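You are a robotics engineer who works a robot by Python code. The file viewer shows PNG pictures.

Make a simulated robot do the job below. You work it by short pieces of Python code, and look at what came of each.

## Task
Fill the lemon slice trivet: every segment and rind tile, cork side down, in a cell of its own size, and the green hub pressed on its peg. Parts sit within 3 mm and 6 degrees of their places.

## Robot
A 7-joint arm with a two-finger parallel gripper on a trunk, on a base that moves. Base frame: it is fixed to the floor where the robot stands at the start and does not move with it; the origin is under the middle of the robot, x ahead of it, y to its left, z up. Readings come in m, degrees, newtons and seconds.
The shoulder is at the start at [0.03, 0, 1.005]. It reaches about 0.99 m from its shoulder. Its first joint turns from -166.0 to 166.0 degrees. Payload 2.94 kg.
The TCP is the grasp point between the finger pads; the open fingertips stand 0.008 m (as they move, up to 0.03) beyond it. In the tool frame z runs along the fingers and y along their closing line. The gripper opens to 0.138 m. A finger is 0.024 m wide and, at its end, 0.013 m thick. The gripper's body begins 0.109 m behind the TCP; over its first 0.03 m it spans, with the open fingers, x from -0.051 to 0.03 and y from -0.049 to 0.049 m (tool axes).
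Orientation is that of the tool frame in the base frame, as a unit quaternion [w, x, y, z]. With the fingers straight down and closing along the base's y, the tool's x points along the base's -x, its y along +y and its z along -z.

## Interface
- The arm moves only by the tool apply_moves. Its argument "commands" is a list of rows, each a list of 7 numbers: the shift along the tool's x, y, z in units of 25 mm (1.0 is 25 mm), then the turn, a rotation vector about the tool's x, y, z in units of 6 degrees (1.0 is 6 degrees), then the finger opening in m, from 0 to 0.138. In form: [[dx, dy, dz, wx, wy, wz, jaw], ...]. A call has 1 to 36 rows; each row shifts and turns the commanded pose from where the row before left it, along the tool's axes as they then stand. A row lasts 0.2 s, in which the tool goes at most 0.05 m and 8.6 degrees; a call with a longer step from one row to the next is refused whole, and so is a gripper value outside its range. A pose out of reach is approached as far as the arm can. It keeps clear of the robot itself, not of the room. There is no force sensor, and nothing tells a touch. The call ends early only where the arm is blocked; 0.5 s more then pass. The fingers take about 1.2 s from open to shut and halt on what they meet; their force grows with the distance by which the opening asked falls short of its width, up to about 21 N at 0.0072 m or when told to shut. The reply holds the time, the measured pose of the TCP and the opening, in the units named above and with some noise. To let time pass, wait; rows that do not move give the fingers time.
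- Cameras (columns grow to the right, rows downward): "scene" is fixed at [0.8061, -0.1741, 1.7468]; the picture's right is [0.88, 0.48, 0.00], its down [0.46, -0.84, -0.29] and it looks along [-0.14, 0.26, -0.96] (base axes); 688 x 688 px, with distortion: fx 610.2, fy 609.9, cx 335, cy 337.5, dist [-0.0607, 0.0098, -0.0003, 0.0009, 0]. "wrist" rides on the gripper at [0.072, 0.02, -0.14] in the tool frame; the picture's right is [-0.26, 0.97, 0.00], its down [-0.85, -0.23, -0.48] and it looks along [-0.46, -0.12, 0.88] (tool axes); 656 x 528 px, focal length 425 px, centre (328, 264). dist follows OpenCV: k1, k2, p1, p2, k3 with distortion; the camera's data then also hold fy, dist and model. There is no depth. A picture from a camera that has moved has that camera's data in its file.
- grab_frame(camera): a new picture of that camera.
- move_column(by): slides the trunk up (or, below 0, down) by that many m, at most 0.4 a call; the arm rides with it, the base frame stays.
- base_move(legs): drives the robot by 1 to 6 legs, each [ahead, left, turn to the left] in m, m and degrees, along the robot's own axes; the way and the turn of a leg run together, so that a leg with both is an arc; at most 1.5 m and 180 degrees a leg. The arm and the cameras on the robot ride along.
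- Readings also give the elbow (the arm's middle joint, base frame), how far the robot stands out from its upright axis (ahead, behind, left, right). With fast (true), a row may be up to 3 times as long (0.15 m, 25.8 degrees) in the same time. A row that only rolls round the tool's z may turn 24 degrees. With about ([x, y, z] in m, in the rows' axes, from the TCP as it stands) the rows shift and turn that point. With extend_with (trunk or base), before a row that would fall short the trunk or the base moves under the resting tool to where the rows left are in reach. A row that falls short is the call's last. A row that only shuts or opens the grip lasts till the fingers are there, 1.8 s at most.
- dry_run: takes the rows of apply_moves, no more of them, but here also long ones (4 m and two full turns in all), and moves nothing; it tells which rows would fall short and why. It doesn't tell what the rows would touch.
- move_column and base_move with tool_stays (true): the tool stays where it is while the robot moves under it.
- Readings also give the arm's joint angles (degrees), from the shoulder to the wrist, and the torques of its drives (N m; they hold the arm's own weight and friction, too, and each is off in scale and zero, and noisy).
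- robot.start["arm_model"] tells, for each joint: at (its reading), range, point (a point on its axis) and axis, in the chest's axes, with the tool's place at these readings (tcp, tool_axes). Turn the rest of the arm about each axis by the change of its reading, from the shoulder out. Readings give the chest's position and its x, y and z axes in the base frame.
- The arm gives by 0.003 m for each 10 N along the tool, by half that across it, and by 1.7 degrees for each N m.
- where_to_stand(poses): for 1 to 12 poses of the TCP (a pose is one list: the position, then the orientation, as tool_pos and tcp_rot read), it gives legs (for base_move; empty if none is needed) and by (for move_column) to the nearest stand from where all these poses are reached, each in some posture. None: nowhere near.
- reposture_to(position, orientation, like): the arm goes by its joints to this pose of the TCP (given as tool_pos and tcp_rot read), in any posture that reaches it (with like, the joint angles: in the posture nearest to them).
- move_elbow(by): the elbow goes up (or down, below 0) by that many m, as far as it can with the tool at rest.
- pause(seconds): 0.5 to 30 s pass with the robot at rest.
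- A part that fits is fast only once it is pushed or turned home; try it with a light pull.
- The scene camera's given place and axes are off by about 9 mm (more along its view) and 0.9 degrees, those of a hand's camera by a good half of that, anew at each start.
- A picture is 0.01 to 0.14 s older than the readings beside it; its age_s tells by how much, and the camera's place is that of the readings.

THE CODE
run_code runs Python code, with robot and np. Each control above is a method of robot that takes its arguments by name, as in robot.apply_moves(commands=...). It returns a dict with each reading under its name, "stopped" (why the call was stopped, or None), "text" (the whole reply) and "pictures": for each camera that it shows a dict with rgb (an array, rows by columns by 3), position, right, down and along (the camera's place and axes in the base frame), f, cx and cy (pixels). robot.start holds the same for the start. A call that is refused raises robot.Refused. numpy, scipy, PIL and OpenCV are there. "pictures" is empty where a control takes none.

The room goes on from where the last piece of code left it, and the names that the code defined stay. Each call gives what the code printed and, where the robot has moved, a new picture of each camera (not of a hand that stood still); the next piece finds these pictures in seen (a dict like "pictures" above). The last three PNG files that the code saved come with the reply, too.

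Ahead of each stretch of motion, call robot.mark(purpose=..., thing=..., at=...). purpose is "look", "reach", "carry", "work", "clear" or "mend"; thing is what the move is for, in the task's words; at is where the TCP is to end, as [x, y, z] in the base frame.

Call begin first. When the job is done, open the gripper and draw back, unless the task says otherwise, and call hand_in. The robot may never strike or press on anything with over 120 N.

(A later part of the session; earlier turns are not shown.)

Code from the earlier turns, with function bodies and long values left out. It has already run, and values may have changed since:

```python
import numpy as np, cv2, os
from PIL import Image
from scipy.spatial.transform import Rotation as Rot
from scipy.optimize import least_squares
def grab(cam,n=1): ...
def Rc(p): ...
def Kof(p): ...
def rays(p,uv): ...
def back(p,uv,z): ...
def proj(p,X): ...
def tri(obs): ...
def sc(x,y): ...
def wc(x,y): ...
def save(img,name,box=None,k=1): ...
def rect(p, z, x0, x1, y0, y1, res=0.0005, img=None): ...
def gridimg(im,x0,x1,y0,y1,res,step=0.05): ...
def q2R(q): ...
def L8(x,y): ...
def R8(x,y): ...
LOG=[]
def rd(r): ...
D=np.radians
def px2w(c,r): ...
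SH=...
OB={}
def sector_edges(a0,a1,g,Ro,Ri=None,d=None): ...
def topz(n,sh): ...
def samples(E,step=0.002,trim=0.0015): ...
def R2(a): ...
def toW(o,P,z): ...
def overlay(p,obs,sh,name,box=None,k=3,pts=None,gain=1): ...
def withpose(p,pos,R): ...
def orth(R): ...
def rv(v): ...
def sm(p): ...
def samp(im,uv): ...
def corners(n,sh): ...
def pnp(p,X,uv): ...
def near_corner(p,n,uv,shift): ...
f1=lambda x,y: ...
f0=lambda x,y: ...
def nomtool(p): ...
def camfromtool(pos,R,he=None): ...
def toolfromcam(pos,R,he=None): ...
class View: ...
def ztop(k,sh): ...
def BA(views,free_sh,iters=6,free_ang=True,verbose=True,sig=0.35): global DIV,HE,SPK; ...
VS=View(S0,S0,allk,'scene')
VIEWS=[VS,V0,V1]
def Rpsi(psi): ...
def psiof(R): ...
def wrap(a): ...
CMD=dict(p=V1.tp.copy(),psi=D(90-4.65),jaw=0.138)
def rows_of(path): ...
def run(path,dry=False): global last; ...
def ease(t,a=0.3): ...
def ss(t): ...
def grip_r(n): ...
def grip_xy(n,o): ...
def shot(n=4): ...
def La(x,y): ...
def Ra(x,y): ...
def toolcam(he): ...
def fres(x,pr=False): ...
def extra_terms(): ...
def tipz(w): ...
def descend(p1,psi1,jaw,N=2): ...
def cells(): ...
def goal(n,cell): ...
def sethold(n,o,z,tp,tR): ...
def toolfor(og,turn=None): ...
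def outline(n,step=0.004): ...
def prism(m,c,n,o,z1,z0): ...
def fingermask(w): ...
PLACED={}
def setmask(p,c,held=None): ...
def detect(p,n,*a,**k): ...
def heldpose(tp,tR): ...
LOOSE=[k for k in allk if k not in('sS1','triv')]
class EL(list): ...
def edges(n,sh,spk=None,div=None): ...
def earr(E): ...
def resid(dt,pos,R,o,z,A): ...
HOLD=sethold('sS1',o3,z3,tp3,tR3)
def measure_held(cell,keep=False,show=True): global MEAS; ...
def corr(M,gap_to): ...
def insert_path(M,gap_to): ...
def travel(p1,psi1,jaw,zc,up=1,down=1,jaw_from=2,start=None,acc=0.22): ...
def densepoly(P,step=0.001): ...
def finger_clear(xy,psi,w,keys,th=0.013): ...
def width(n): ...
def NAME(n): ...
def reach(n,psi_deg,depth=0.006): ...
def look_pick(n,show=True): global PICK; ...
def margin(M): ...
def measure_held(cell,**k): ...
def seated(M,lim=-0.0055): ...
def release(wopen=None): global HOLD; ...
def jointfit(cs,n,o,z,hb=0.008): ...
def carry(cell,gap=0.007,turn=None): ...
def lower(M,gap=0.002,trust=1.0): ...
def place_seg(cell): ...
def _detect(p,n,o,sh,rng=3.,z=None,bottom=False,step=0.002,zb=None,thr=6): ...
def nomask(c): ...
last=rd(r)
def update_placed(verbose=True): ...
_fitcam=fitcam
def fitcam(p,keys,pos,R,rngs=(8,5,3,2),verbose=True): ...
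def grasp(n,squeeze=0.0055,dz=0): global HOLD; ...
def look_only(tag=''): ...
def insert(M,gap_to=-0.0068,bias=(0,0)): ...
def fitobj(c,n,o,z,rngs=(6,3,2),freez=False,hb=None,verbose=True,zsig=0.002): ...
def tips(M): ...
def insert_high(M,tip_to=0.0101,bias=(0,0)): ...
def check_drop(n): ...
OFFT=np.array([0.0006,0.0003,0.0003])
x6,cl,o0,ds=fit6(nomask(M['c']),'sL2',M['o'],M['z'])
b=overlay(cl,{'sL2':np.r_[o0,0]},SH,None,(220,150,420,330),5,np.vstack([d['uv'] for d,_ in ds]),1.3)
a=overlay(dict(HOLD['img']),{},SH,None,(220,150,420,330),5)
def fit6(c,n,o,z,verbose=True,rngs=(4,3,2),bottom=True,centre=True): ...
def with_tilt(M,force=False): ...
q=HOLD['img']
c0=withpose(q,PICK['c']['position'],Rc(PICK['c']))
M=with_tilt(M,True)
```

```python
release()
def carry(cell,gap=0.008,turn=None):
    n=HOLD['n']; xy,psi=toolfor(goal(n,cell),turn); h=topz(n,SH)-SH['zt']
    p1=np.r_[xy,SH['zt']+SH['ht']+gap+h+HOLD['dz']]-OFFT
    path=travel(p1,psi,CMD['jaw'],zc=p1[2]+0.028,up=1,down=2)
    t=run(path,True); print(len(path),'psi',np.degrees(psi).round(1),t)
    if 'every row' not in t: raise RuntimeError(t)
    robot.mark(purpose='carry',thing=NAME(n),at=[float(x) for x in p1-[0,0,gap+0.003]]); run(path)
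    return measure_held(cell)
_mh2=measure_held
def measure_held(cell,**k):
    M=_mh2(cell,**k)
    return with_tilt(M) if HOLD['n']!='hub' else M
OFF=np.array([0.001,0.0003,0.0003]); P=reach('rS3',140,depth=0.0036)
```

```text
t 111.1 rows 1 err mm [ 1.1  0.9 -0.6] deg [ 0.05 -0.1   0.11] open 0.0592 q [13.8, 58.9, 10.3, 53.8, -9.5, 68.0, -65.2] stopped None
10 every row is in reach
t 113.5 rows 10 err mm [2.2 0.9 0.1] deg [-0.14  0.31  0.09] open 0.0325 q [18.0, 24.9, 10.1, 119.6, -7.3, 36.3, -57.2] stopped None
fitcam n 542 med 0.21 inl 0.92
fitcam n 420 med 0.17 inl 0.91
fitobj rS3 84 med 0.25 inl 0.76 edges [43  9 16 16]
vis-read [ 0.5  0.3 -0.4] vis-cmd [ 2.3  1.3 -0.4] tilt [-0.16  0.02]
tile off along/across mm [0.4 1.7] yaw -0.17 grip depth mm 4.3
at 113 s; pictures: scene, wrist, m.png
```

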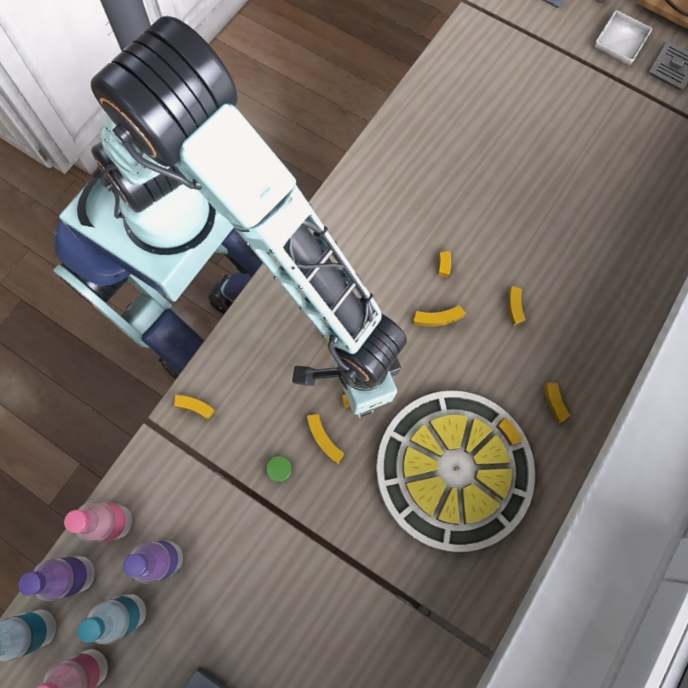

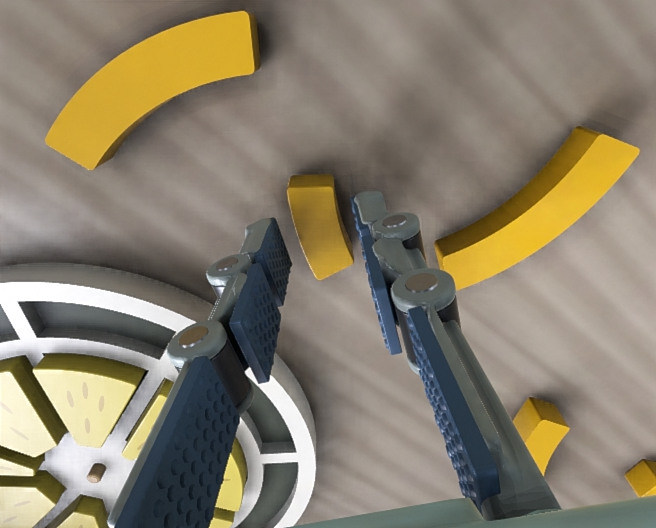

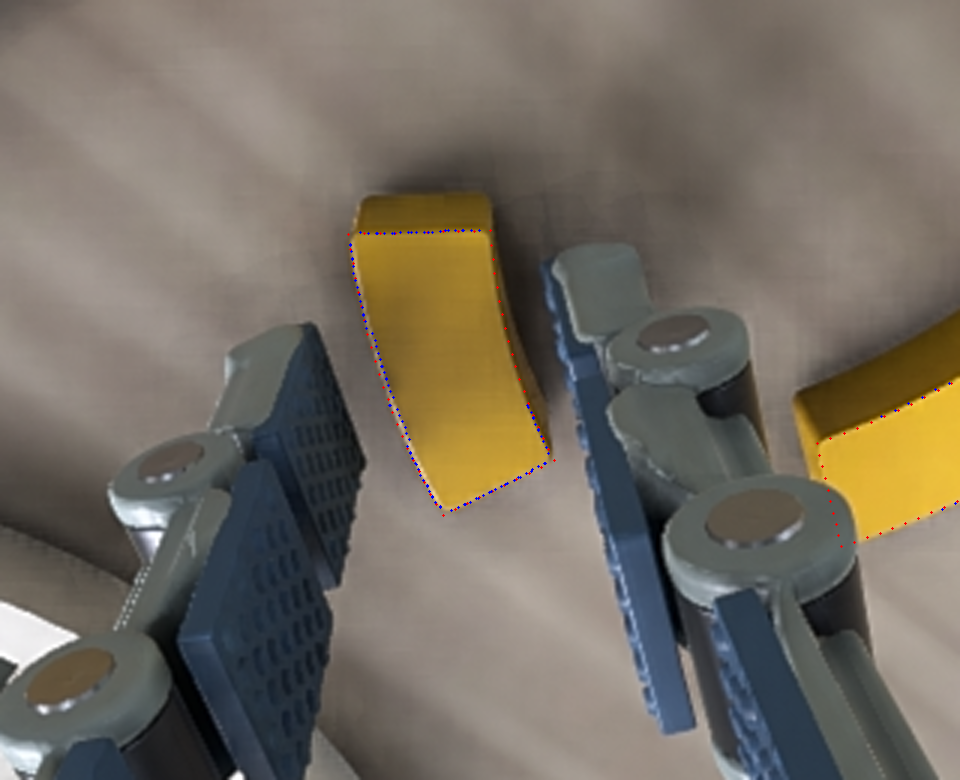

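```python
v=View(P['p'],P['c'],list(LOOSE)+['triv'],'wrist'); v.detect(2); VIEWS.append(v)
grasp('rS3',squeeze=0.006,dz=0.0005)
assert HOLD['depth']>0.0025
M=place_seg('rS-130'); print(tips(M))
```

```text
t 114.3 rows 2 err mm [ 2.2  0.9 -0.1] deg [-0.14  0.31  0.09] open 0.0202 q [18.0, 24.9, 10.1, 119.5, -7.3, 36.3, -57.2] stopped None
fitcam n 496 med 0.23 inl 0.92
fitcam n 364 med 0.19 inl 0.93
fitobj rS3 71 med 0.19 inl 0.8 edges [43  0 16 12]
held: off [-0.1   1.91] yaw -0.68 depth 4.06 opening 0.0202
16 psi 54.5 every row is in reach
t 117.9 rows 16 err mm [ 0.9  0.8 -1.3] deg [-0.36 -0.   -0.02] open 0.0202 q [11.2, 42.2, -8.3, 82.6, 6.5, 55.4, 9.7] stopped None
fitcam n 706 med 0.32 inl 0.85
fitcam n 340 med 0.12 inl 0.99
fitobj rS3 53 med 0.23 inl 0.89 edges [24  1 16 12]
vis-read [0.5 0.5 0. ] vis-cmd [ 1.5  1.1 -1. ] tilt [ 0.13 -0.38] slip [ 0.2  -0.04] -0.61
TO GO mm [-1.16 -0.59] deg 0.51 bottom over rim mm 6.73
clearance out/in/ccw/cw mm [ 1.91 -0.33  0.32  1.39]
fit6 d mm [-0.03  0.02 -0.12] rot radial/tang/yaw deg [-0.56  0.02 -0.13] med 0.28 [53, 16]
t 118.6 rows 2 err mm [ 1.1 -0.3 -1. ] deg [-0.36 -0.01 -0.18] open 0.0202 q [11.3, 42.5, -8.3, 83.2, 6.5, 54.7, 9.6] stopped None
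fitcam n 711 med 0.3 inl 0.84
fitcam n 359 med 0.13 inl 0.98
fitobj rS3 54 med 0.26 inl 0.81 edges [26  1 16 11]
vis-read [0.1 2.3 0.9] vis-cmd [ 0.9  1.9 -0.4] tilt [ 0.1  -0.38] slip [ 0.15 -0.01] -0.68
TO GO mm [ 0.09 -1.34] deg 0.54 bottom over rim mm 1.82
clearance out/in/ccw/cw mm [2.06 0.06 1.76 0.  ]
fit6 d mm [-0.03 -0.02 -0.23] rot radial/tang/yaw deg [-0.85 -0.01 -0.13] med 0.19 [53, 16]
0.013885981335836049
at 119 s; pictures: scene, wrist, m.png
```

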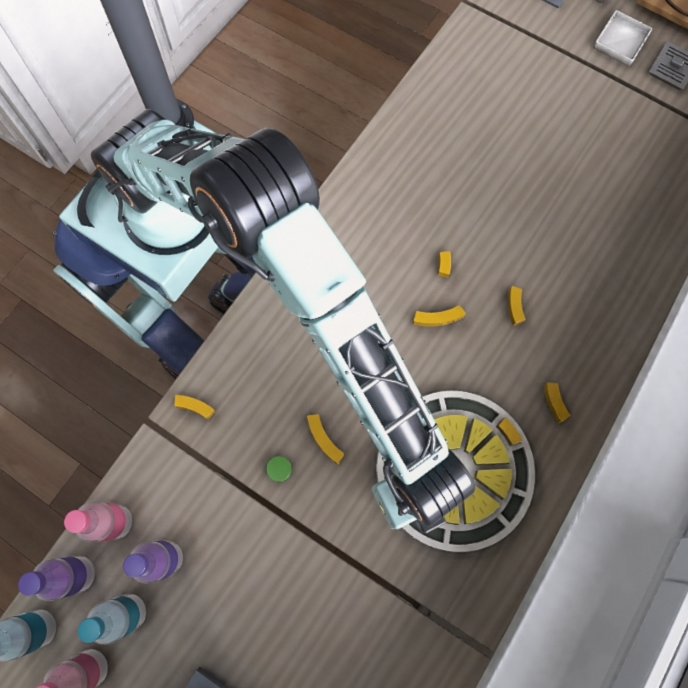

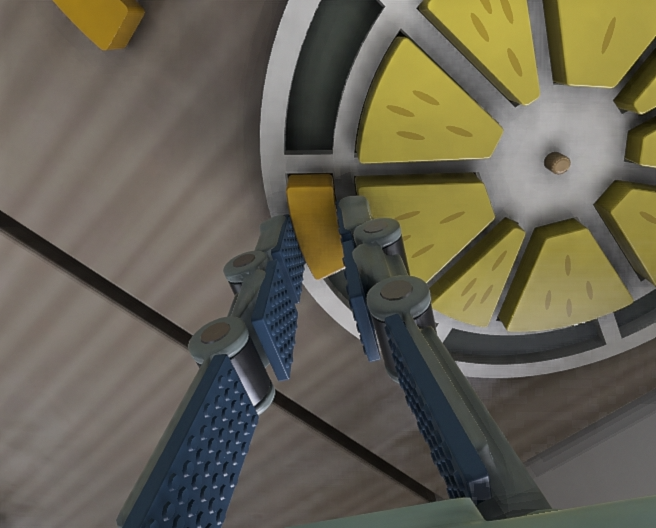

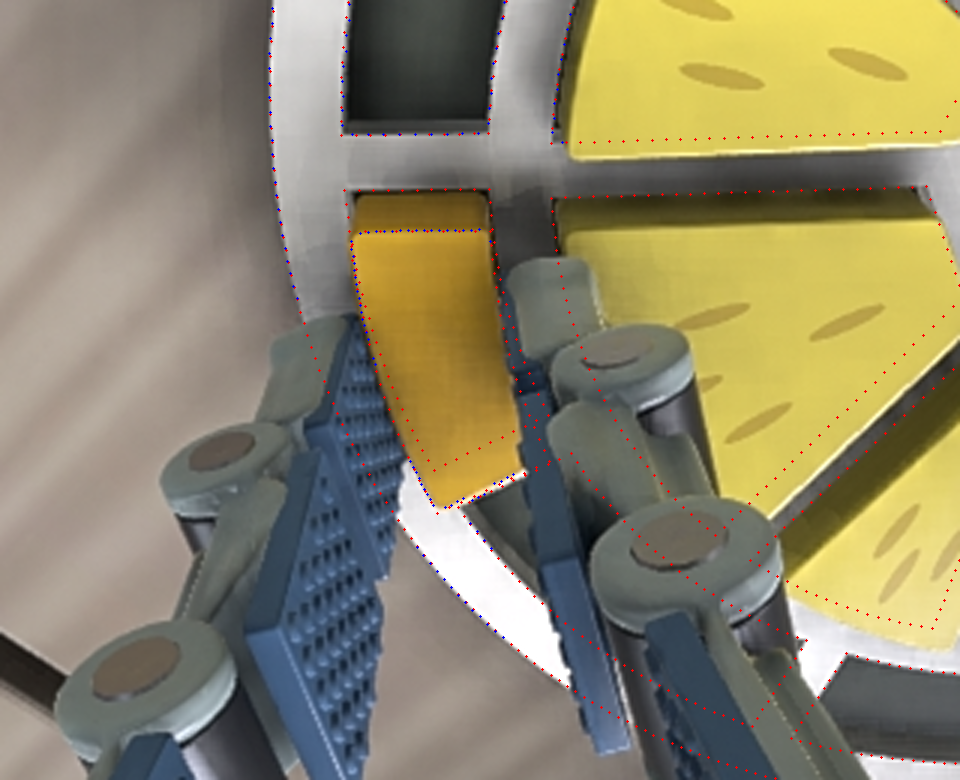

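```python
M=lower(M,gap=0.0016,trust=1.0)
if M['margin']>0.35: M=insert_high(M)
```

```text
t 119.2 rows 2 err mm [ 0.7  0.8 -2.7] deg [0.21 0.29 0.08] open 0.0202 q [11.8, 42.9, -8.0, 82.3, 6.7, 55.5, 8.8] stopped None
fitcam n 651 med 0.3 inl 0.84
fitcam n 303 med 0.12 inl 0.99
fitobj rS3 51 med 0.3 inl 0.73 edges [23  1 16 11]
vis-read [-0.5  1.   0.3] vis-cmd [ 1.1  2.1 -1.5] tilt [-0.14  0.11] slip [ 0.13 -0.02] -0.6
TO GO mm [-0.01 -0.36] deg -0.1 bottom over rim mm 0.52
clearance out/in/ccw/cw mm [1.3  0.72 1.31 0.95]
fit6 d mm [-0.04  0.01 -0.24] rot radial/tang/yaw deg [-1.39 -0.   -0.21] med 0.15 [55]
t 120.1 rows 3 err mm [ 1.9 -0.  -0.6] deg [0.21 0.29 0.14] open 0.0202 q [11.8, 43.1, -8.0, 82.4, 6.7, 55.2, 8.8] stopped None
fitcam n 673 med 0.3 inl 0.84
fitcam n 330 med 0.11 inl 0.99
fitobj rS3 52 med 0.26 inl 0.79 edges [25  1 16 10]
vis-read [-0.3  0.9  1. ] vis-cmd [1.3 1.4 0. ] tilt [-0.14  0.07] slip [ 0.16 -0.03] -0.61
TO GO mm [-0.27  0.63] deg -0.02 bottom over rim mm -0.48
clearance out/in/ccw/cw mm [0.62 1.34 0.71 1.87]
fit6 d mm [-0.06  0.02 -0.22] rot radial/tang/yaw deg [-1.38 -0.   -0.2 ] med 0.14 [52]
tips over rim 11.58 [0.0001, 0.0, 1.0]
at 120 s; pictures: scene, wrist, m.png
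```

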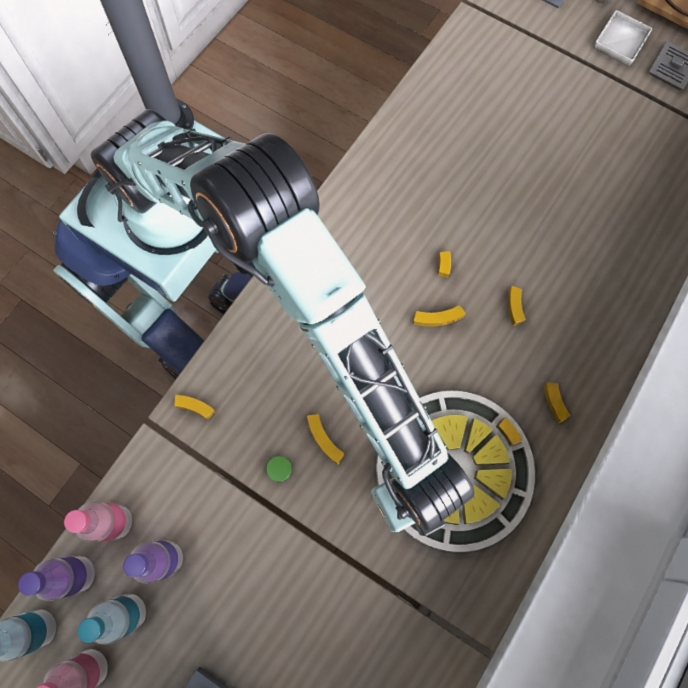

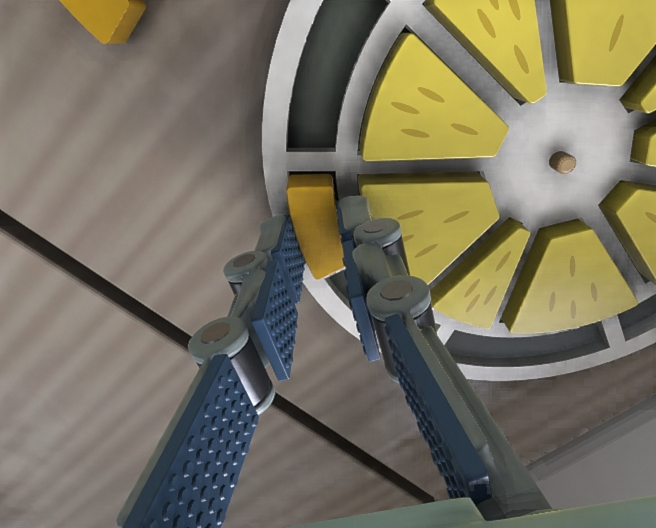

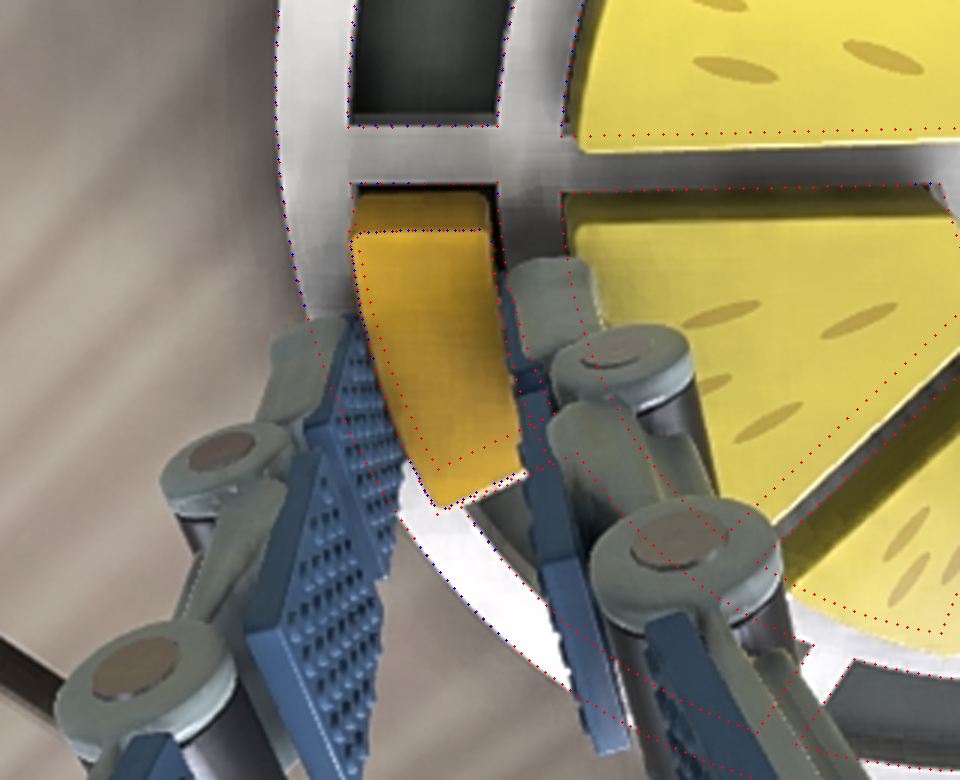

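```python
run([(CMD['p']+[0,0.0002,-0.0018],CMD['psi'],CMD['jaw'])]*2); M=measure_held('rS-130',show=False); print(tips(M),last['chest axes'][2])
if M['gap']<-0.0012 and M['margin']>-0.2:
    release(); print(check_drop('rS3'))
```

```text
t 120.6 rows 2 err mm [ 1.4  1.  -0.9] deg [0.21 0.29 0.14] open 0.0202 q [11.8, 43.2, -7.9, 82.5, 6.7, 55.1, 8.8] stopped None
fitcam n 671 med 0.28 inl 0.83
fitcam n 335 med 0.13 inl 0.99
fitobj rS3 53 med 0.31 inl 0.75 edges [24  1 16 12]
vis-read [-0.2  1.4  0.5] vis-cmd [ 1.1  1.9 -0.2] tilt [-0.15  0.08] slip [0.09 0.02] -0.62
TO GO mm [ 0.02 -0.13] deg -0.02 bottom over rim mm -2.54
clearance out/in/ccw/cw mm [1.14 0.98 1.27 1.1 ]
fit6 d mm [-0.03 -0.   -0.21] rot radial/tang/yaw deg [-1.34 -0.   -0.2 ] med 0.15 [55]
0.009527812918920884 [-0.0001, 0.0, 1.0]
t 121.4 rows 1 err mm [ 1.5  0.7 -1.2] deg [-0.11  0.03  0.03] open 0.0253 q [11.6, 43.1, -8.1, 82.7, 6.5, 54.7, 8.9] stopped None
released vis-cmd [ 1.42  1.63 -0.99] tips over rim 8.59 [-0.0001, 0.0, 1.0]
fitobj rS3 77 med 0.34 inl 0.79 edges [43  2 16 16]
dropped: off [ 0.07 -0.71] -0.16 free top 7.52
True
at 121 s; pictures: scene, wrist, a.png
```

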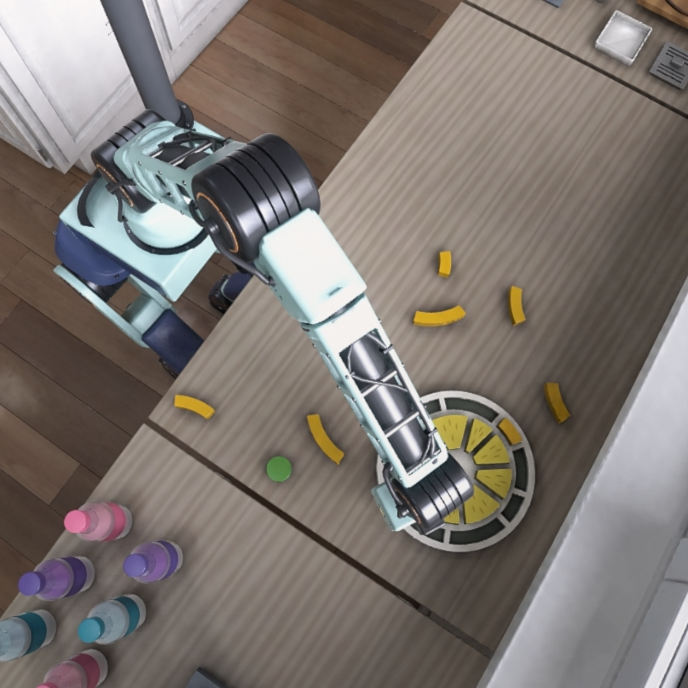

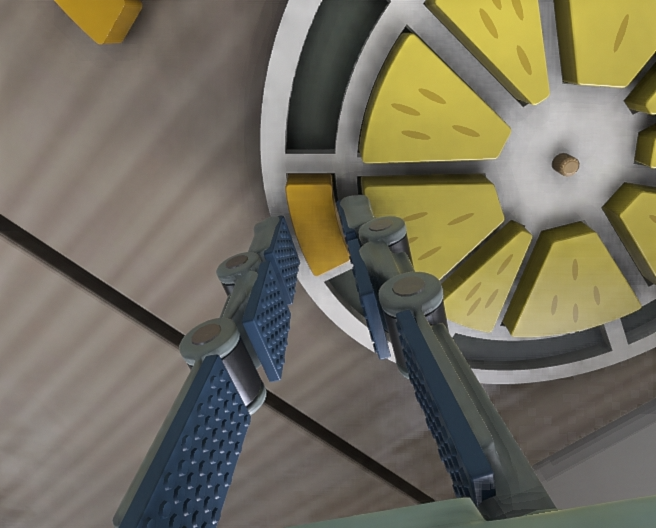

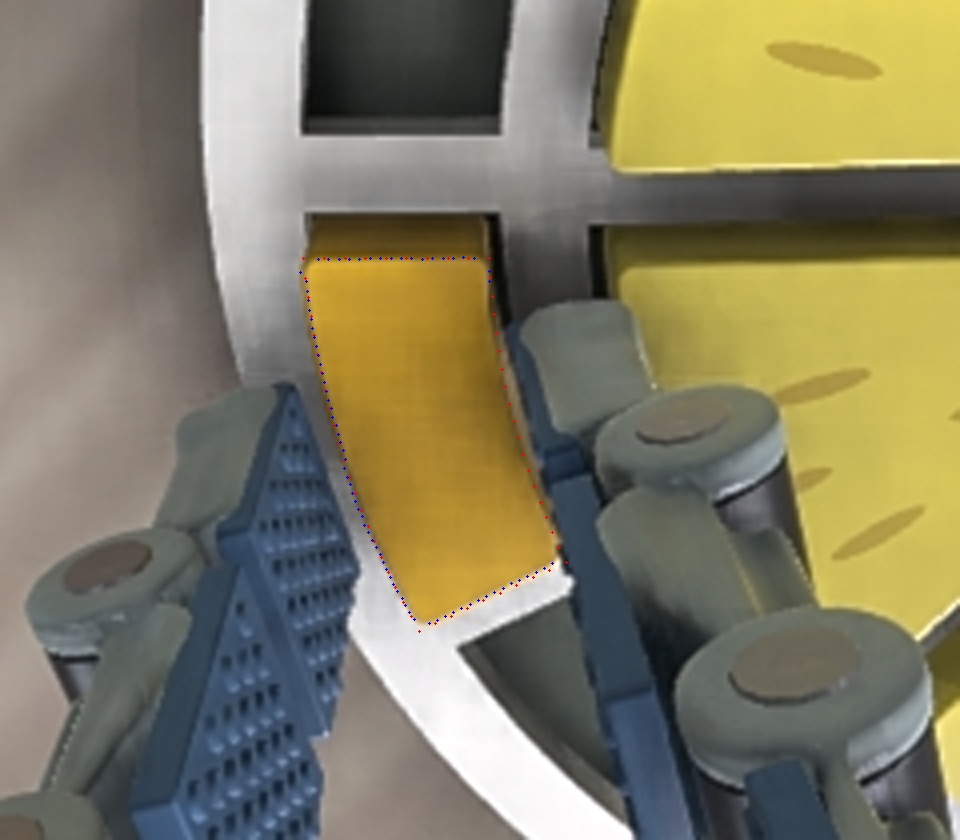

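```python
P=reach('rM1',99,depth=0.0034)
c0=VS.cam(); Rr=rv([0,0,D(-4.65)]); pr_=np.array([0.2305,0.136,0]); c1=withpose(c0,Rr.T@(c0['position']-pr_),Rr.T@Rc(c0))
for a,b in (((78,191.5),(207,191)),((57.5,220),(186,219)),((121,222),(243,226)),((102,252),(227,252)),((55,131),(216,133)),((72.5,157),(223,160)),((63,174),(206,185))):
    print(tri([(c0,a),(c1,b)])[0].round(3),np.round(tri([(c0,a),(c1,b)])[1][0],4))
print(robot.where_to_stand(poses=[[1.0,-0.01,0.80,0,0,1,0]])['text'])
```

```text
13 every row is in reach
t 124.4 rows 13 err mm [ 2.7 -0.5 -0.8] deg [ 0.12 -0.11  0.23] open 0.0324 q [41.0, 11.8, -8.4, 141.0, 3.8, 27.4, -66.1] stopped None
fitcam n 68 med 0.17 inl 1.0
fitobj rM1 127 med 0.17 inl 0.99 edges [41 54 16 16]
vis-read [0.9 2.  1.2] vis-cmd [3.8 0.7 0.9] tilt [-0.23  0.03]
tile off along/across mm [0.1 2.8] yaw 0.04 grip depth mm 2.82
[0.014 0.167 0.583] 0.0003
[0.019 0.089 0.585] 0.0005
[0.095 0.172 0.505] 0.0018
[0.121 0.085 0.545] 0.0019
[0.101 0.161 0.861] 0.0001
[0.101 0.16  0.783] 0.0006
[0.078 0.129 0.736] 0.0094
legs: [[0.225, 0.15, 0.0], [0.0, 0.0, 15.0]]
by: -0.2
at 124 s; pictures: scene, wrist, m.png
```

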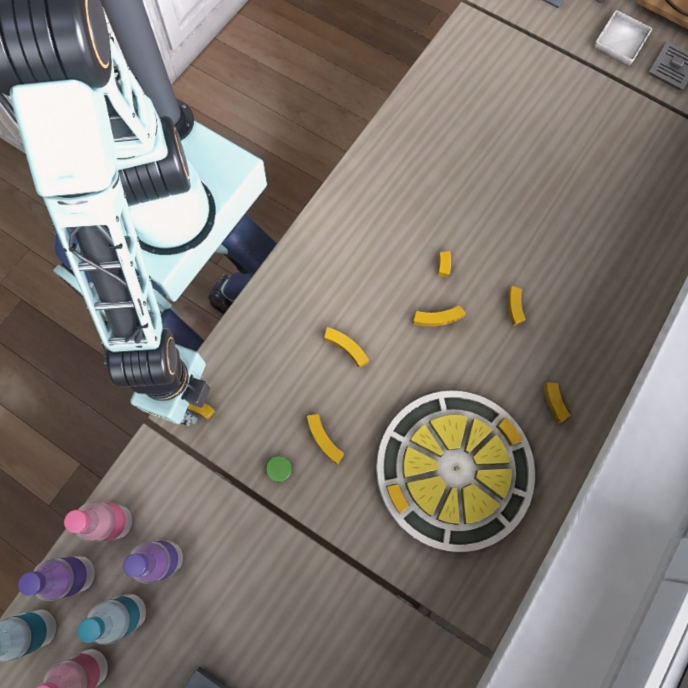

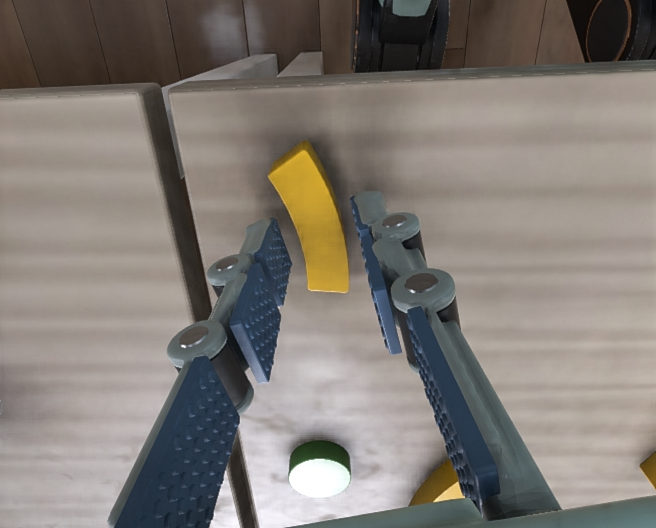

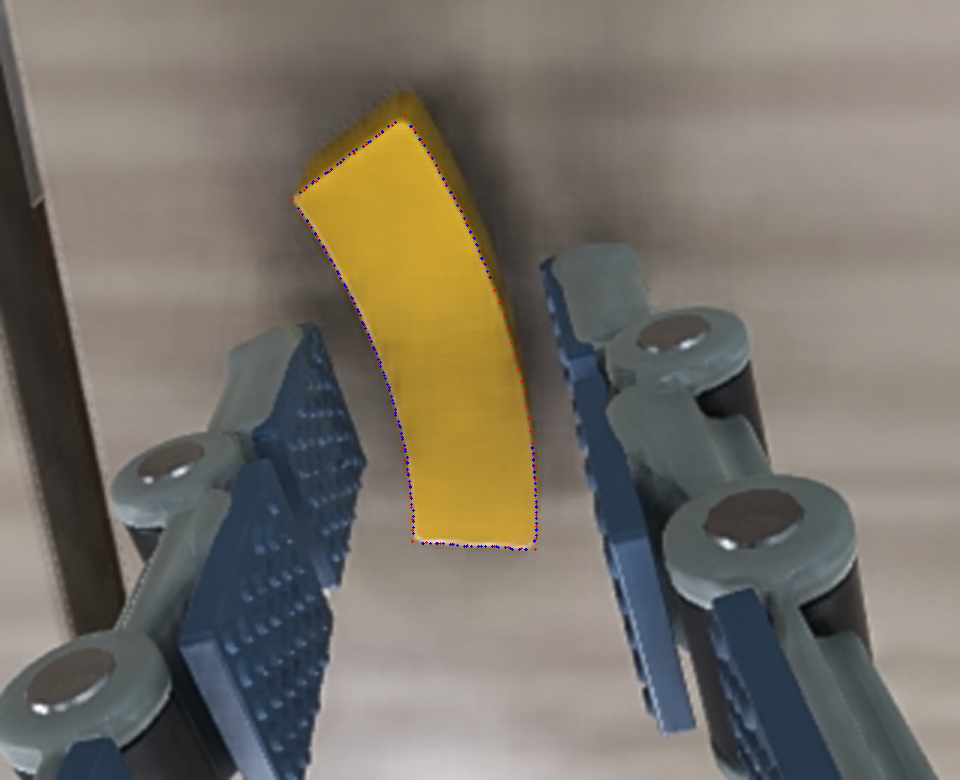

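```python
def refine_pick(P):
    p=P['p']; n=P['n']; c=nomask(P['c']); pos,R=c['position'],Rc(c); tp0,tR0=nomtool(p); o=P['o'].copy(); ds=[]
    for k in LOOSE+['triv']:
        for b in (False,True):
            d=detect(c if k==n else P['c'],k,o if k==n else OB[k],SH,2,bottom=b,step=0.001 if k!='triv' else 0.002)
            if d: ds.append((k,d,earr(edges(k,SH))))
    def f(x):
        P_,R_=pos+x[:3]*1e-3,rv(x[3:6]*1e-3)@R; tp,tR=toolfromcam(P_,R_)
        r=np.concatenate([resid(d,P_,R_,(o+x[6:]*1e-3) if k==n else OB[k],SH['zt'] if d['bottom'] else topz(k,SH),A)*(0.5 if d['bottom'] else 1) for k,d,A in ds])
        return np.r_[np.sign(r)*0.5*np.sqrt(np.log1p((r/0.5)**2)),(tp-tp0)/0.001,Rot.from_matrix(tR@tR0.T).as_rotvec()/D(0.15),(grip_xy(n,o+x[6:]*1e-3)-grip_xy(n,OB[n]))/0.0003,x[8]/5]
    so=least_squares(f,np.zeros(9)); x=so.x; c2=withpose(P['c'],pos+x[:3]*1e-3,rv(x[3:6]*1e-3)@R); tp,tR=toolfromcam(c2['position'],Rc(c2))
    P.update(c=c2,tp=tp,tR=tR,depth=topz(n,SH)-(tp[2]-tipz(width(n)))); print('refined depth',round(P['depth']*1e3,2),'read says',round((topz(n,SH)-(tp0[2]-tipz(width(n))))*1e3,2),np.degrees(tR[:2,2]).round(2)); return P
P=refine_pick(P)
```

```text
refined depth 3.18 read says 3.99 [0.01 0.11]
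at 124 s; pictures: none, as the robot has not moved
```

```python
def grasp(n,squeeze=0.006,dz=0):
    global HOLD
    p=CMD['p']+[0,0,dz]; path=[(p,CMD['psi'],CMD['jaw']-0.004)] if dz else []
    run(path+[(p,CMD['psi'],width(n)-squeeze)]); LOOSE.remove(n)
    q=shot(); pos,R=PICK['c']['position']+[0,0,dz],Rc(PICK['c']); tp0,tR0=toolfromcam(pos,R)
    setmask(q,withpose(q,pos,R),(n,OB[n],topz(n,SH),SH['zt'])); sm(q)
    o=OB[n].copy()
    if n!='hub':   # the pads line the tile up with the closing axis
        u=tp0[:2]-o[:2]; o[2]=o[2]+(wrap(np.arctan2(u[1],u[0])-o[2])*0 if n[0]=='s' else 0)
    o,z,d=fitobj(nomask(withpose(q,pos,R)),n,o,topz(n,SH),rngs=(7,4),verbose=False)
    for rng in (3,2):
        c=withpose(q,pos,R); ds=[]
        for k in LOOSE+['triv',n]:
            for b in (False,True):
                d=detect(nomask(c) if k==n else c,k,o if k==n else OB[k],SH,rng,bottom=b,step=0.001 if k!='triv' else 0.002)
                if d: ds.append((k,d,earr(edges(k,SH))))
        def f(x):
            P_,R_=pos+x[:3]*1e-3,rv(x[3:6]*1e-3)@R; tp,tR=toolfromcam(P_,R_)
            r=np.concatenate([resid(d,P_,R_,(o+x[6:]*1e-3) if k==n else OB[k],SH['zt'] if d['bottom'] else topz(k,SH),A)*(0.5 if d['bottom'] else 1) for k,d,A in ds])
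            return np.r_[np.sign(r)*0.5*np.sqrt(np.log1p((r/0.5)**2)),(tp-tp0)/0.0005,Rot.from_matrix(tR@tR0.T).as_rotvec()/D(0.1),x[6:]/20]
        x=least_squares(f,np.zeros(9)).x; pos,R,o=pos+x[:3]*1e-3,rv(x[3:6]*1e-3)@R,o+x[6:]*1e-3
    c=withpose(q,pos,R); tp,tR=toolfromcam(pos,R); o,z,d=fitobj(nomask(c),n,o,topz(n,SH),rngs=(2,))
    HOLD=sethold(n,o,z,tp,tR); HOLD['img']=q; HOLD['depth']=tipz(last['opening'])-HOLD['dz']
    print('held: off',((R2(-psiof(tR))@(grip_xy(n,o)-tp[:2]))*1e3).round(2),'yaw',np.degrees(wrap(2*HOLD['dth'])/2).round(2),'depth',round(HOLD['depth']*1e3,2),'opening',last['opening'])
    assert abs(last['opening']-width(n))<0.003 and HOLD['depth']>0.0024
grasp('rM1')
n='rM1'; cell='rM+30'; xy,psi=toolfor(goal(n,cell)); hd=D(-4.7); step=np.r_[R2(hd)@[0.04,0.04],0]
p1=np.r_[xy,SH['zt']+SH['ht']+0.04+SH['hr']+HOLD['dz']]-OFFT-step
path=travel(p1,psi,CMD['jaw'],zc=p1[2],up=1,down=0); t=run(path,True); print(len(path),t); assert 'every row' in t
robot.mark(purpose='carry',thing=NAME(n),at=[float(x) for x in p1+step-[0,0,0.043]]); run(path)
M0=measure_held(cell,show=False); e0=M0['tp']-CMD['p']; before=dict(last)
r=robot.base_move(legs=[[0.04,0.04,0]]); print(r['text']); last=rd(r); LOG.append(last)
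CMD['p']=CMD['p']+step
M=measure_held(cell)
```

```text
t 124.9 rows 1 err mm [ 2.6 -0.5 -0.9] deg [ 0.12 -0.11  0.23] open 0.0201 q [41.0, 11.9, -8.4, 141.0, 3.8, 27.4, -66.1] stopped None
fitobj rM1 94 med 0.13 inl 1.0 edges [25 37 16 16]
held: off [-0.08  2.03] yaw 1.22 depth 3.0 opening 0.0201
14 every row is in reach
t 128.3 rows 14 err mm [ 0.6  1.6 -1.5] deg [ 0.16  0.04 -0.17] open 0.0201 q [1.1, 54.2, -9.5, 54.3, 8.2, 72.1, 49.7] stopped None
fitcam n 891 med 0.17 inl 0.9
fitcam n 443 med 0.09 inl 1.0
fitobj rM1 98 med 0.23 inl 0.74 edges [22 44 16 16]
vis-read [-1.4  0.4  0.4] vis-cmd [-0.9  1.3 -1.1] tilt [0.16 0.08] slip [-0.01  0.06] -0.24
TO GO mm [44.55 35.47] deg -0.06 bottom over rim mm 38.61
clearance out/in/ccw/cw mm [ 45.93 -55.9   -7.87 -27.79]
fit6 d mm [-0.    0.01  0.01] rot radial/tang/yaw deg [ 0.15 -0.02 -0.06] med 0.25 [98, 11]
t: 129.4
tool_pos: [1.0431, 0.0484, 0.8392]
tcp_rot: [-0.001, 0.528, 0.85, 0.001]
opening: 0.0201
joint angles: [1.1, 54.2, -9.5, 54.3, 8.2, 72.1, 49.7]
joint torques: [-1.99, -22.58, -0.61, -7.36, -0.05, 0.36, 0.18]
elbow: [0.7073, 0.1256, 1.1894]
trunk travel left (down, up): [-0.225, 0.229]
robot x, y, heading: [0.3688, 0.1653, -4.8]
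stands out: [0.738, 0.283, 0.283, 0.283]
chest position: [0.3691, 0.1646, 1.0039]
chest axes: [[0.9966, -0.082, -0.0001], [0.082, 0.9966, 0.0], [0.0001, 0.0, 1.0]]
fitcam n 734 med 0.2 inl 0.88
fitobj rM1 99 med 0.31 inl 0.74 edges [21 46 16 16]
vis-read [-1.4  1.5  0.8] vis-cmd [-0.6  1.6 -0.5] tilt [0.11 0.06] slip [0.05 0.1 ] -0.25
TO GO mm [ 1.12 -1.42] deg 0.39 bottom over rim mm 39.2
clearance out/in/ccw/cw mm [ 0.63  0.08 -0.48  2.76]
fit6 d mm [-0.03  0.01 -0.11] rot radial/tang/yaw deg [ 0.04 -0.04 -0.1 ] med 0.35 [97, 33]
at 129 s; pictures: scene, wrist, m.png
```

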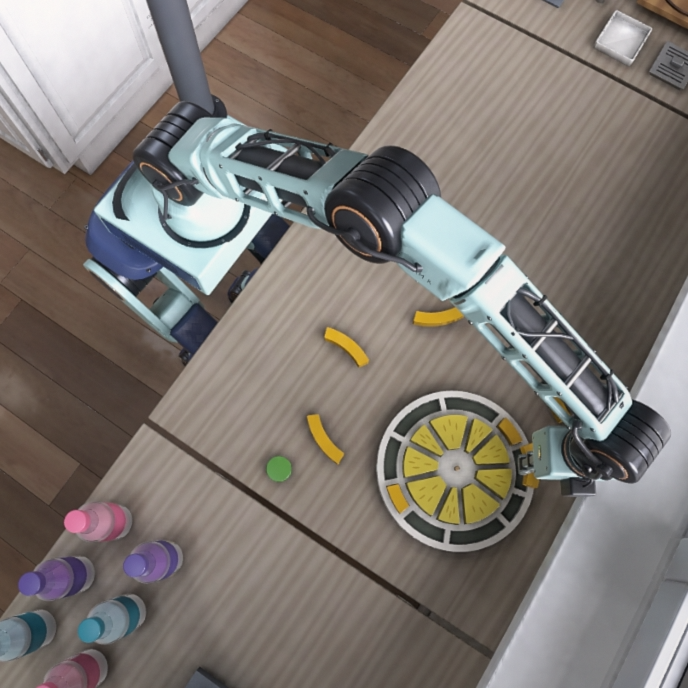

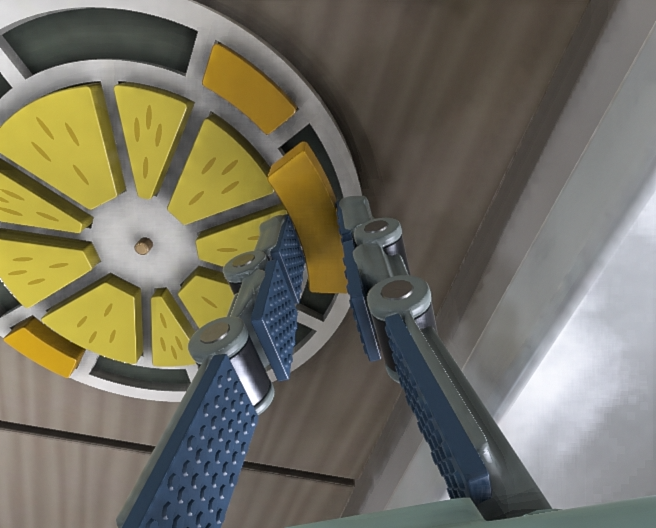

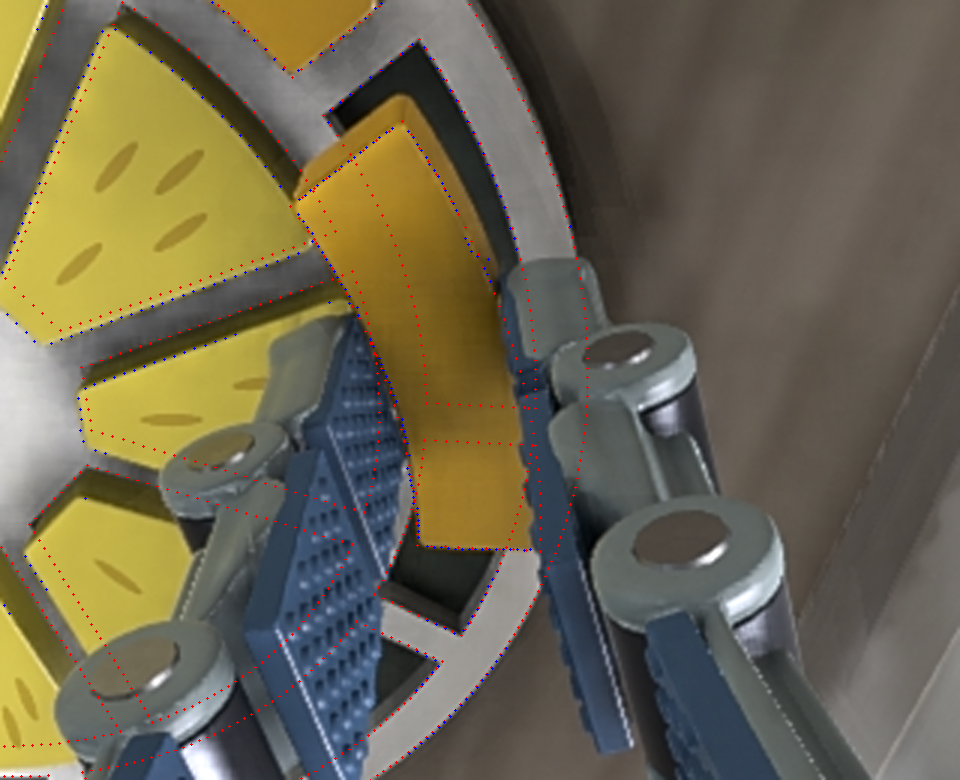

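```python
def refresh(cams,verbose=True):
    cs=update_placed()
    for k in PLACED:
        n=k[:3]; A=earr(edges(n,SH)); o=OB[k].copy(); z=ztop(k,SH); o0=o.copy()
        for rng in (3,2):
            ds=[(c_,detect(c_,n,o,SH,rng if c_['position'][2]<1.5 else 1.5,z=z,zb=z-0.0096,step=0.001)) for c_ in cams+[cs]]; ds=[a for a in ds if a[1]]
            if not ds: break
            def f(x):
                r=np.concatenate([resid(d,c_['position'],Rc(c_),o+x*1e-3,z,A) for c_,d in ds])
                return np.r_[np.sign(r)*0.4*np.sqrt(np.log1p((r/0.4)**2)),(grip_xy(n,o+x*1e-3)-grip_xy(n,o0))/0.001,(o[2]+x[2]*1e-3-o0[2])/0.01]
            o=o+least_squares(f,np.zeros(3)).x*1e-3
        OB[k]=o; og=goal(n,PLACED[k])
        if verbose: print(k,'off',((grip_xy(n,o)-grip_xy(n,og))*1e3).round(2),np.degrees(wrap(o[2]-og[2])).round(2),[len(d['I']) for _,d in ds])
refresh([M0['c']])
def fitcam(p,keys,pos,R,rngs=(8,5,3,2),verbose=True):
    pos,R,dets=_fitcam(p,keys,pos,R,rngs,verbose)
    k2=[k for k in keys if '@' not in k]
    if len(k2)<len(keys) and sum(len(d['I']) for d in dets if '@' not in d['k'])>300:
        pos,R,dets=_fitcam(p,k2,pos,R,(2,),verbose)
    return pos,R,dets
M=measure_held(cell,show=False)
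OFFT=np.array([0.0002,0.0014,0.0])
p1,psi1=corr(M,0.007); p1=p1+0.5*(M['tp']-CMD['p']-OFFT)
run([(np.r_[CMD['p'][:2]+(p1-CMD['p'])[:2]*f,CMD['p'][2]+(p1[2]-CMD['p'][2])*g],psi1,CMD['jaw']) for f,g in((0.6,0.3),(1,0.75),(1,1))]); M=measure_held(cell)
M=lower(M,gap=0.0025,trust=0.7)
```

```text
sS1@in off [-0.23  0.28] 0.08 [137, 86]
sM1@in off [ 0.57 -0.53] 0.49 [157, 111]
sL3@in off [ 0.32 -0.33] 0.18 [176, 111]
sL1@in off [0.97 0.22] -0.2 [56, 115]
rS2@in off [0.85 0.36] 0.33 [47, 59]
sS3@in off [0.32 1.13] -0.31 [71]
sM3@in off [0.47 0.78] 0.11 [51, 97]
sS2@in off [0.62 0.39] 0.14 [67, 82]
sM2@in off [-0.73 -0.24] 0.22 [98, 46]
sL2@in off [0.36 0.05] -0.45 [20, 111]
rS3@in off [-0.44 -0.36] -0.01 [77, 65]
fitcam n 729 med 0.11 inl 0.96
fitobj rM1 99 med 0.31 inl 0.74 edges [22 45 16 16]
vis-read [-1.3  1.4  0.6] vis-cmd [-0.5  1.5 -0.8] tilt [0.04 0.09] slip [0.05 0.1 ] -0.23
TO GO mm [ 1.   -1.37] deg 0.38 bottom over rim mm 38.93
clearance out/in/ccw/cw mm [ 0.59  0.19 -0.37  2.71]
fit6 d mm [-0.03  0.02 -0.11] rot radial/tang/yaw deg [ 0.09 -0.04 -0.1 ] med 0.34 [97, 33]
t 130.4 rows 3 err mm [ 0.   0.5 -0.9] deg [ 0.16  0.04 -0.13] open 0.0201 q [1.3, 56.3, -9.2, 55.6, 8.4, 68.7, 48.9] stopped None
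fitcam n 615 med 0.16 inl 0.96
fitobj rM1 98 med 0.21 inl 0.8 edges [19 47 16 16]
vis-read [-0.5  0.9  0.2] vis-cmd [-0.3  1.2 -0.6] tilt [-0.06  0.14] slip [0.01 0.09] -0.15
TO GO mm [0.3  0.27] deg -0.22 bottom over rim mm 6.77
clearance out/in/ccw/cw mm [1.3  0.56 1.21 1.08]
fit6 d mm [-0.01  0.06  0.02] rot radial/tang/yaw deg [ 0.07 -0.06 -0.1 ] med 0.38 [101, 34]
t 131.1 rows 2 err mm [ 0.3  0.2 -2.2] deg [0.06 0.1  0.09] open 0.0201 q [1.3, 56.6, -9.2, 55.7, 8.4, 68.3, 48.9] stopped None
fitcam n 604 med 0.16 inl 0.96
fitobj rM1 103 med 0.26 inl 0.89 edges [20 51 16 16]
vis-read [-0.2  0.8  0.9] vis-cmd [-0.1  0.9 -0.2] tilt [-0.02  0.12] slip [0.01 0.14] -0.21
TO GO mm [-0.1   0.28] deg -0.19 bottom over rim mm 2.72
clearance out/in/ccw/cw mm [0.92 0.87 1.53 1.01]
fit6 d mm [-0.02  0.04 -0.06] rot radial/tang/yaw deg [-0.25 -0.07 -0.01] med 0.35 [102, 32]
at 131 s; pictures: scene, wrist, m.png
```

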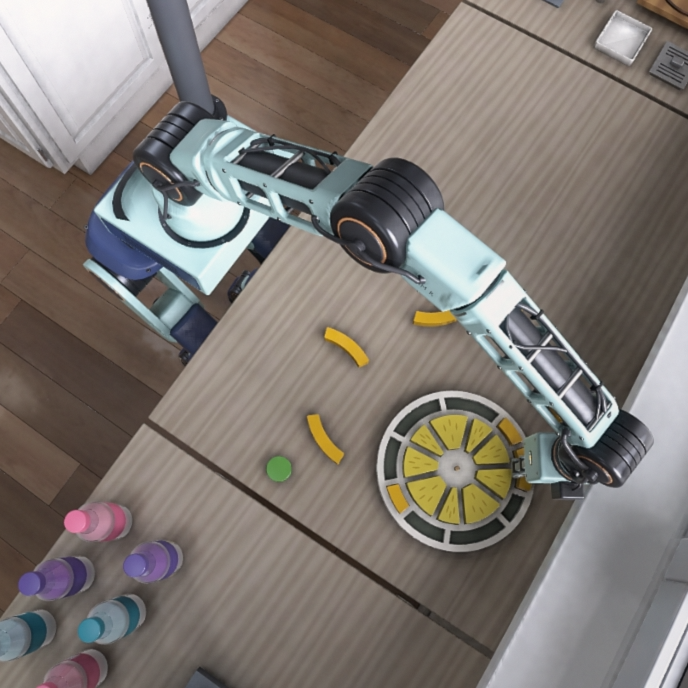

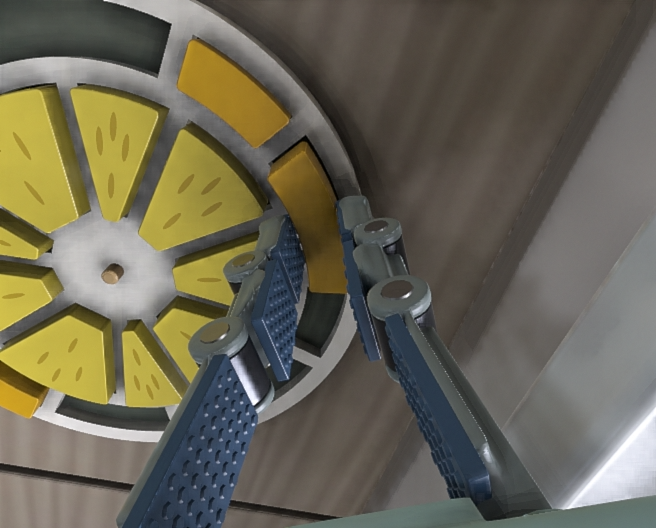

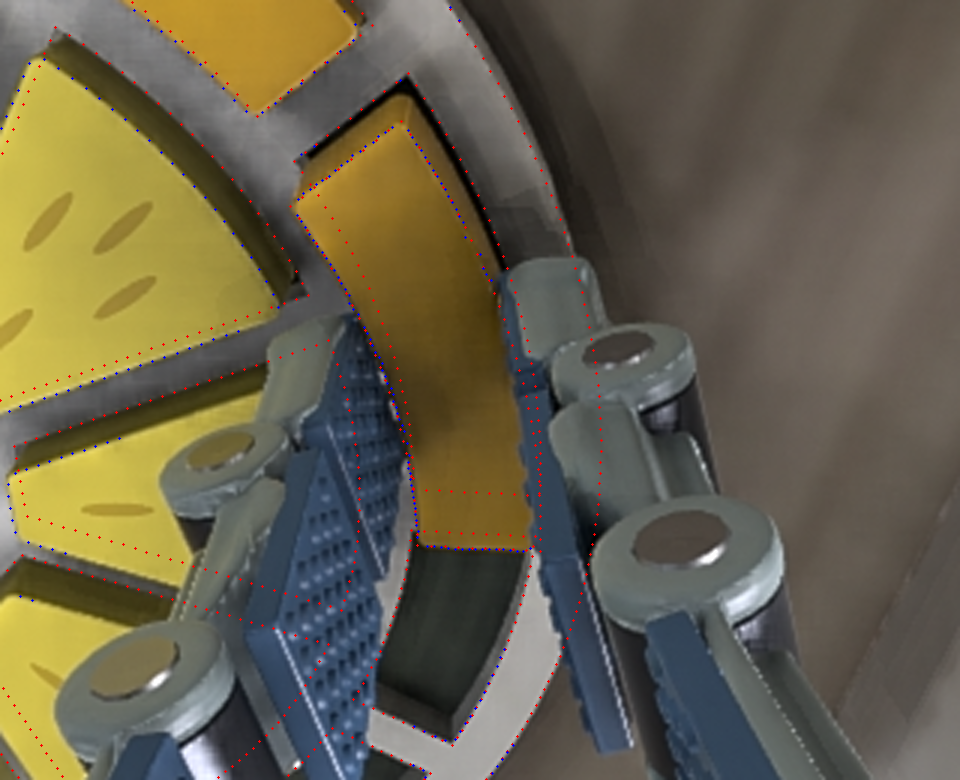

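```python
def finish_rind(M):
    n=HOLD['n']; M=insert_high(M,tip_to=0.0101)
    if M['gap']>-0.0011 and tips(M)>0.0108 and M['margin']>0:
        run([(CMD['p']-[0,0,tips(M)-0.0101],CMD['psi'],CMD['jaw'])]*2); M=measure_held(M['cell']); print('tips',tips(M))
    if M['gap']<-0.001 and M['margin']>-0.3 and abs(M['tilt'])<2.5:
        release(width(n)+0.0045); return check_drop(n)
    return False
ok=finish_rind(M); print(ok)
if ok:
    OFF=np.array([0.0005,0.001,0.0003]); P=refine_pick(reach('rM2',29,depth=0.0034))
```

```text
t 132.0 rows 3 err mm [ 0.5  1.1 -0.3] deg [ 0.1  -0.06 -0.3 ] open 0.0201 q [1.2, 56.9, -9.3, 56.2, 8.5, 67.5, 49.4] stopped None
fitcam n 586 med 0.17 inl 0.94
fitobj rM1 109 med 0.21 inl 0.86 edges [24 54 15 16]
vis-read [-0.6  0.4 -0.3] vis-cmd [-0.4  1.7 -0.3] tilt [0.01 0.14] slip [-0.01  0.26] -0.19
TO GO mm [ 0.26 -0.81] deg 0.3 bottom over rim mm -3.14
clearance out/in/ccw/cw mm [0.51 0.85 0.56 2.07]
fit6 d mm [ 0.04 -0.13 -0.42] rot radial/tang/yaw deg [-0.59 -0.03  0.17] med 0.19 [109]
tips over rim 9.98 [-0.0001, 0.0, 1.0]
t 132.9 rows 1 err mm [0.7 1.2 0.1] deg [ 0.   0.  -0.3] open 0.0237 q [1.1, 57.0, -9.3, 56.0, 8.4, 67.7, 49.5] stopped None
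released vis-cmd [-0.15  1.78  0.06] tips over rim 10.23 [-0.0003, 0.0001, 1.0]
fitobj rM1 75 med 0.14 inl 0.83 edges [ 5 54 16]
dropped: off [-0.04  0.95] 0.38 free top 5.89
True
11 every row is in reach
t 135.6 rows 11 err mm [ 0.6  2.5 -0.6] deg [ 0.2  -0.12 -0.32] open 0.0328 q [-25.4, 39.9, -7.9, 91.7, 6.8, 48.8, 71.0] stopped None
fitcam n 180 med 0.21 inl 0.99
fitobj rM2 129 med 0.15 inl 0.98 edges [67 30 16 16]
vis-read [-0.9  0.2  0.5] vis-cmd [-0.   2.1  0.2] tilt [0.01 0.04]
tile off along/across mm [-0.1 -1.2] yaw 0.38 grip depth mm 3.48
refined depth 3.71 read says 3.97 [0.08 0.01]
at 136 s; pictures: scene, wrist, a.png, m.png
```

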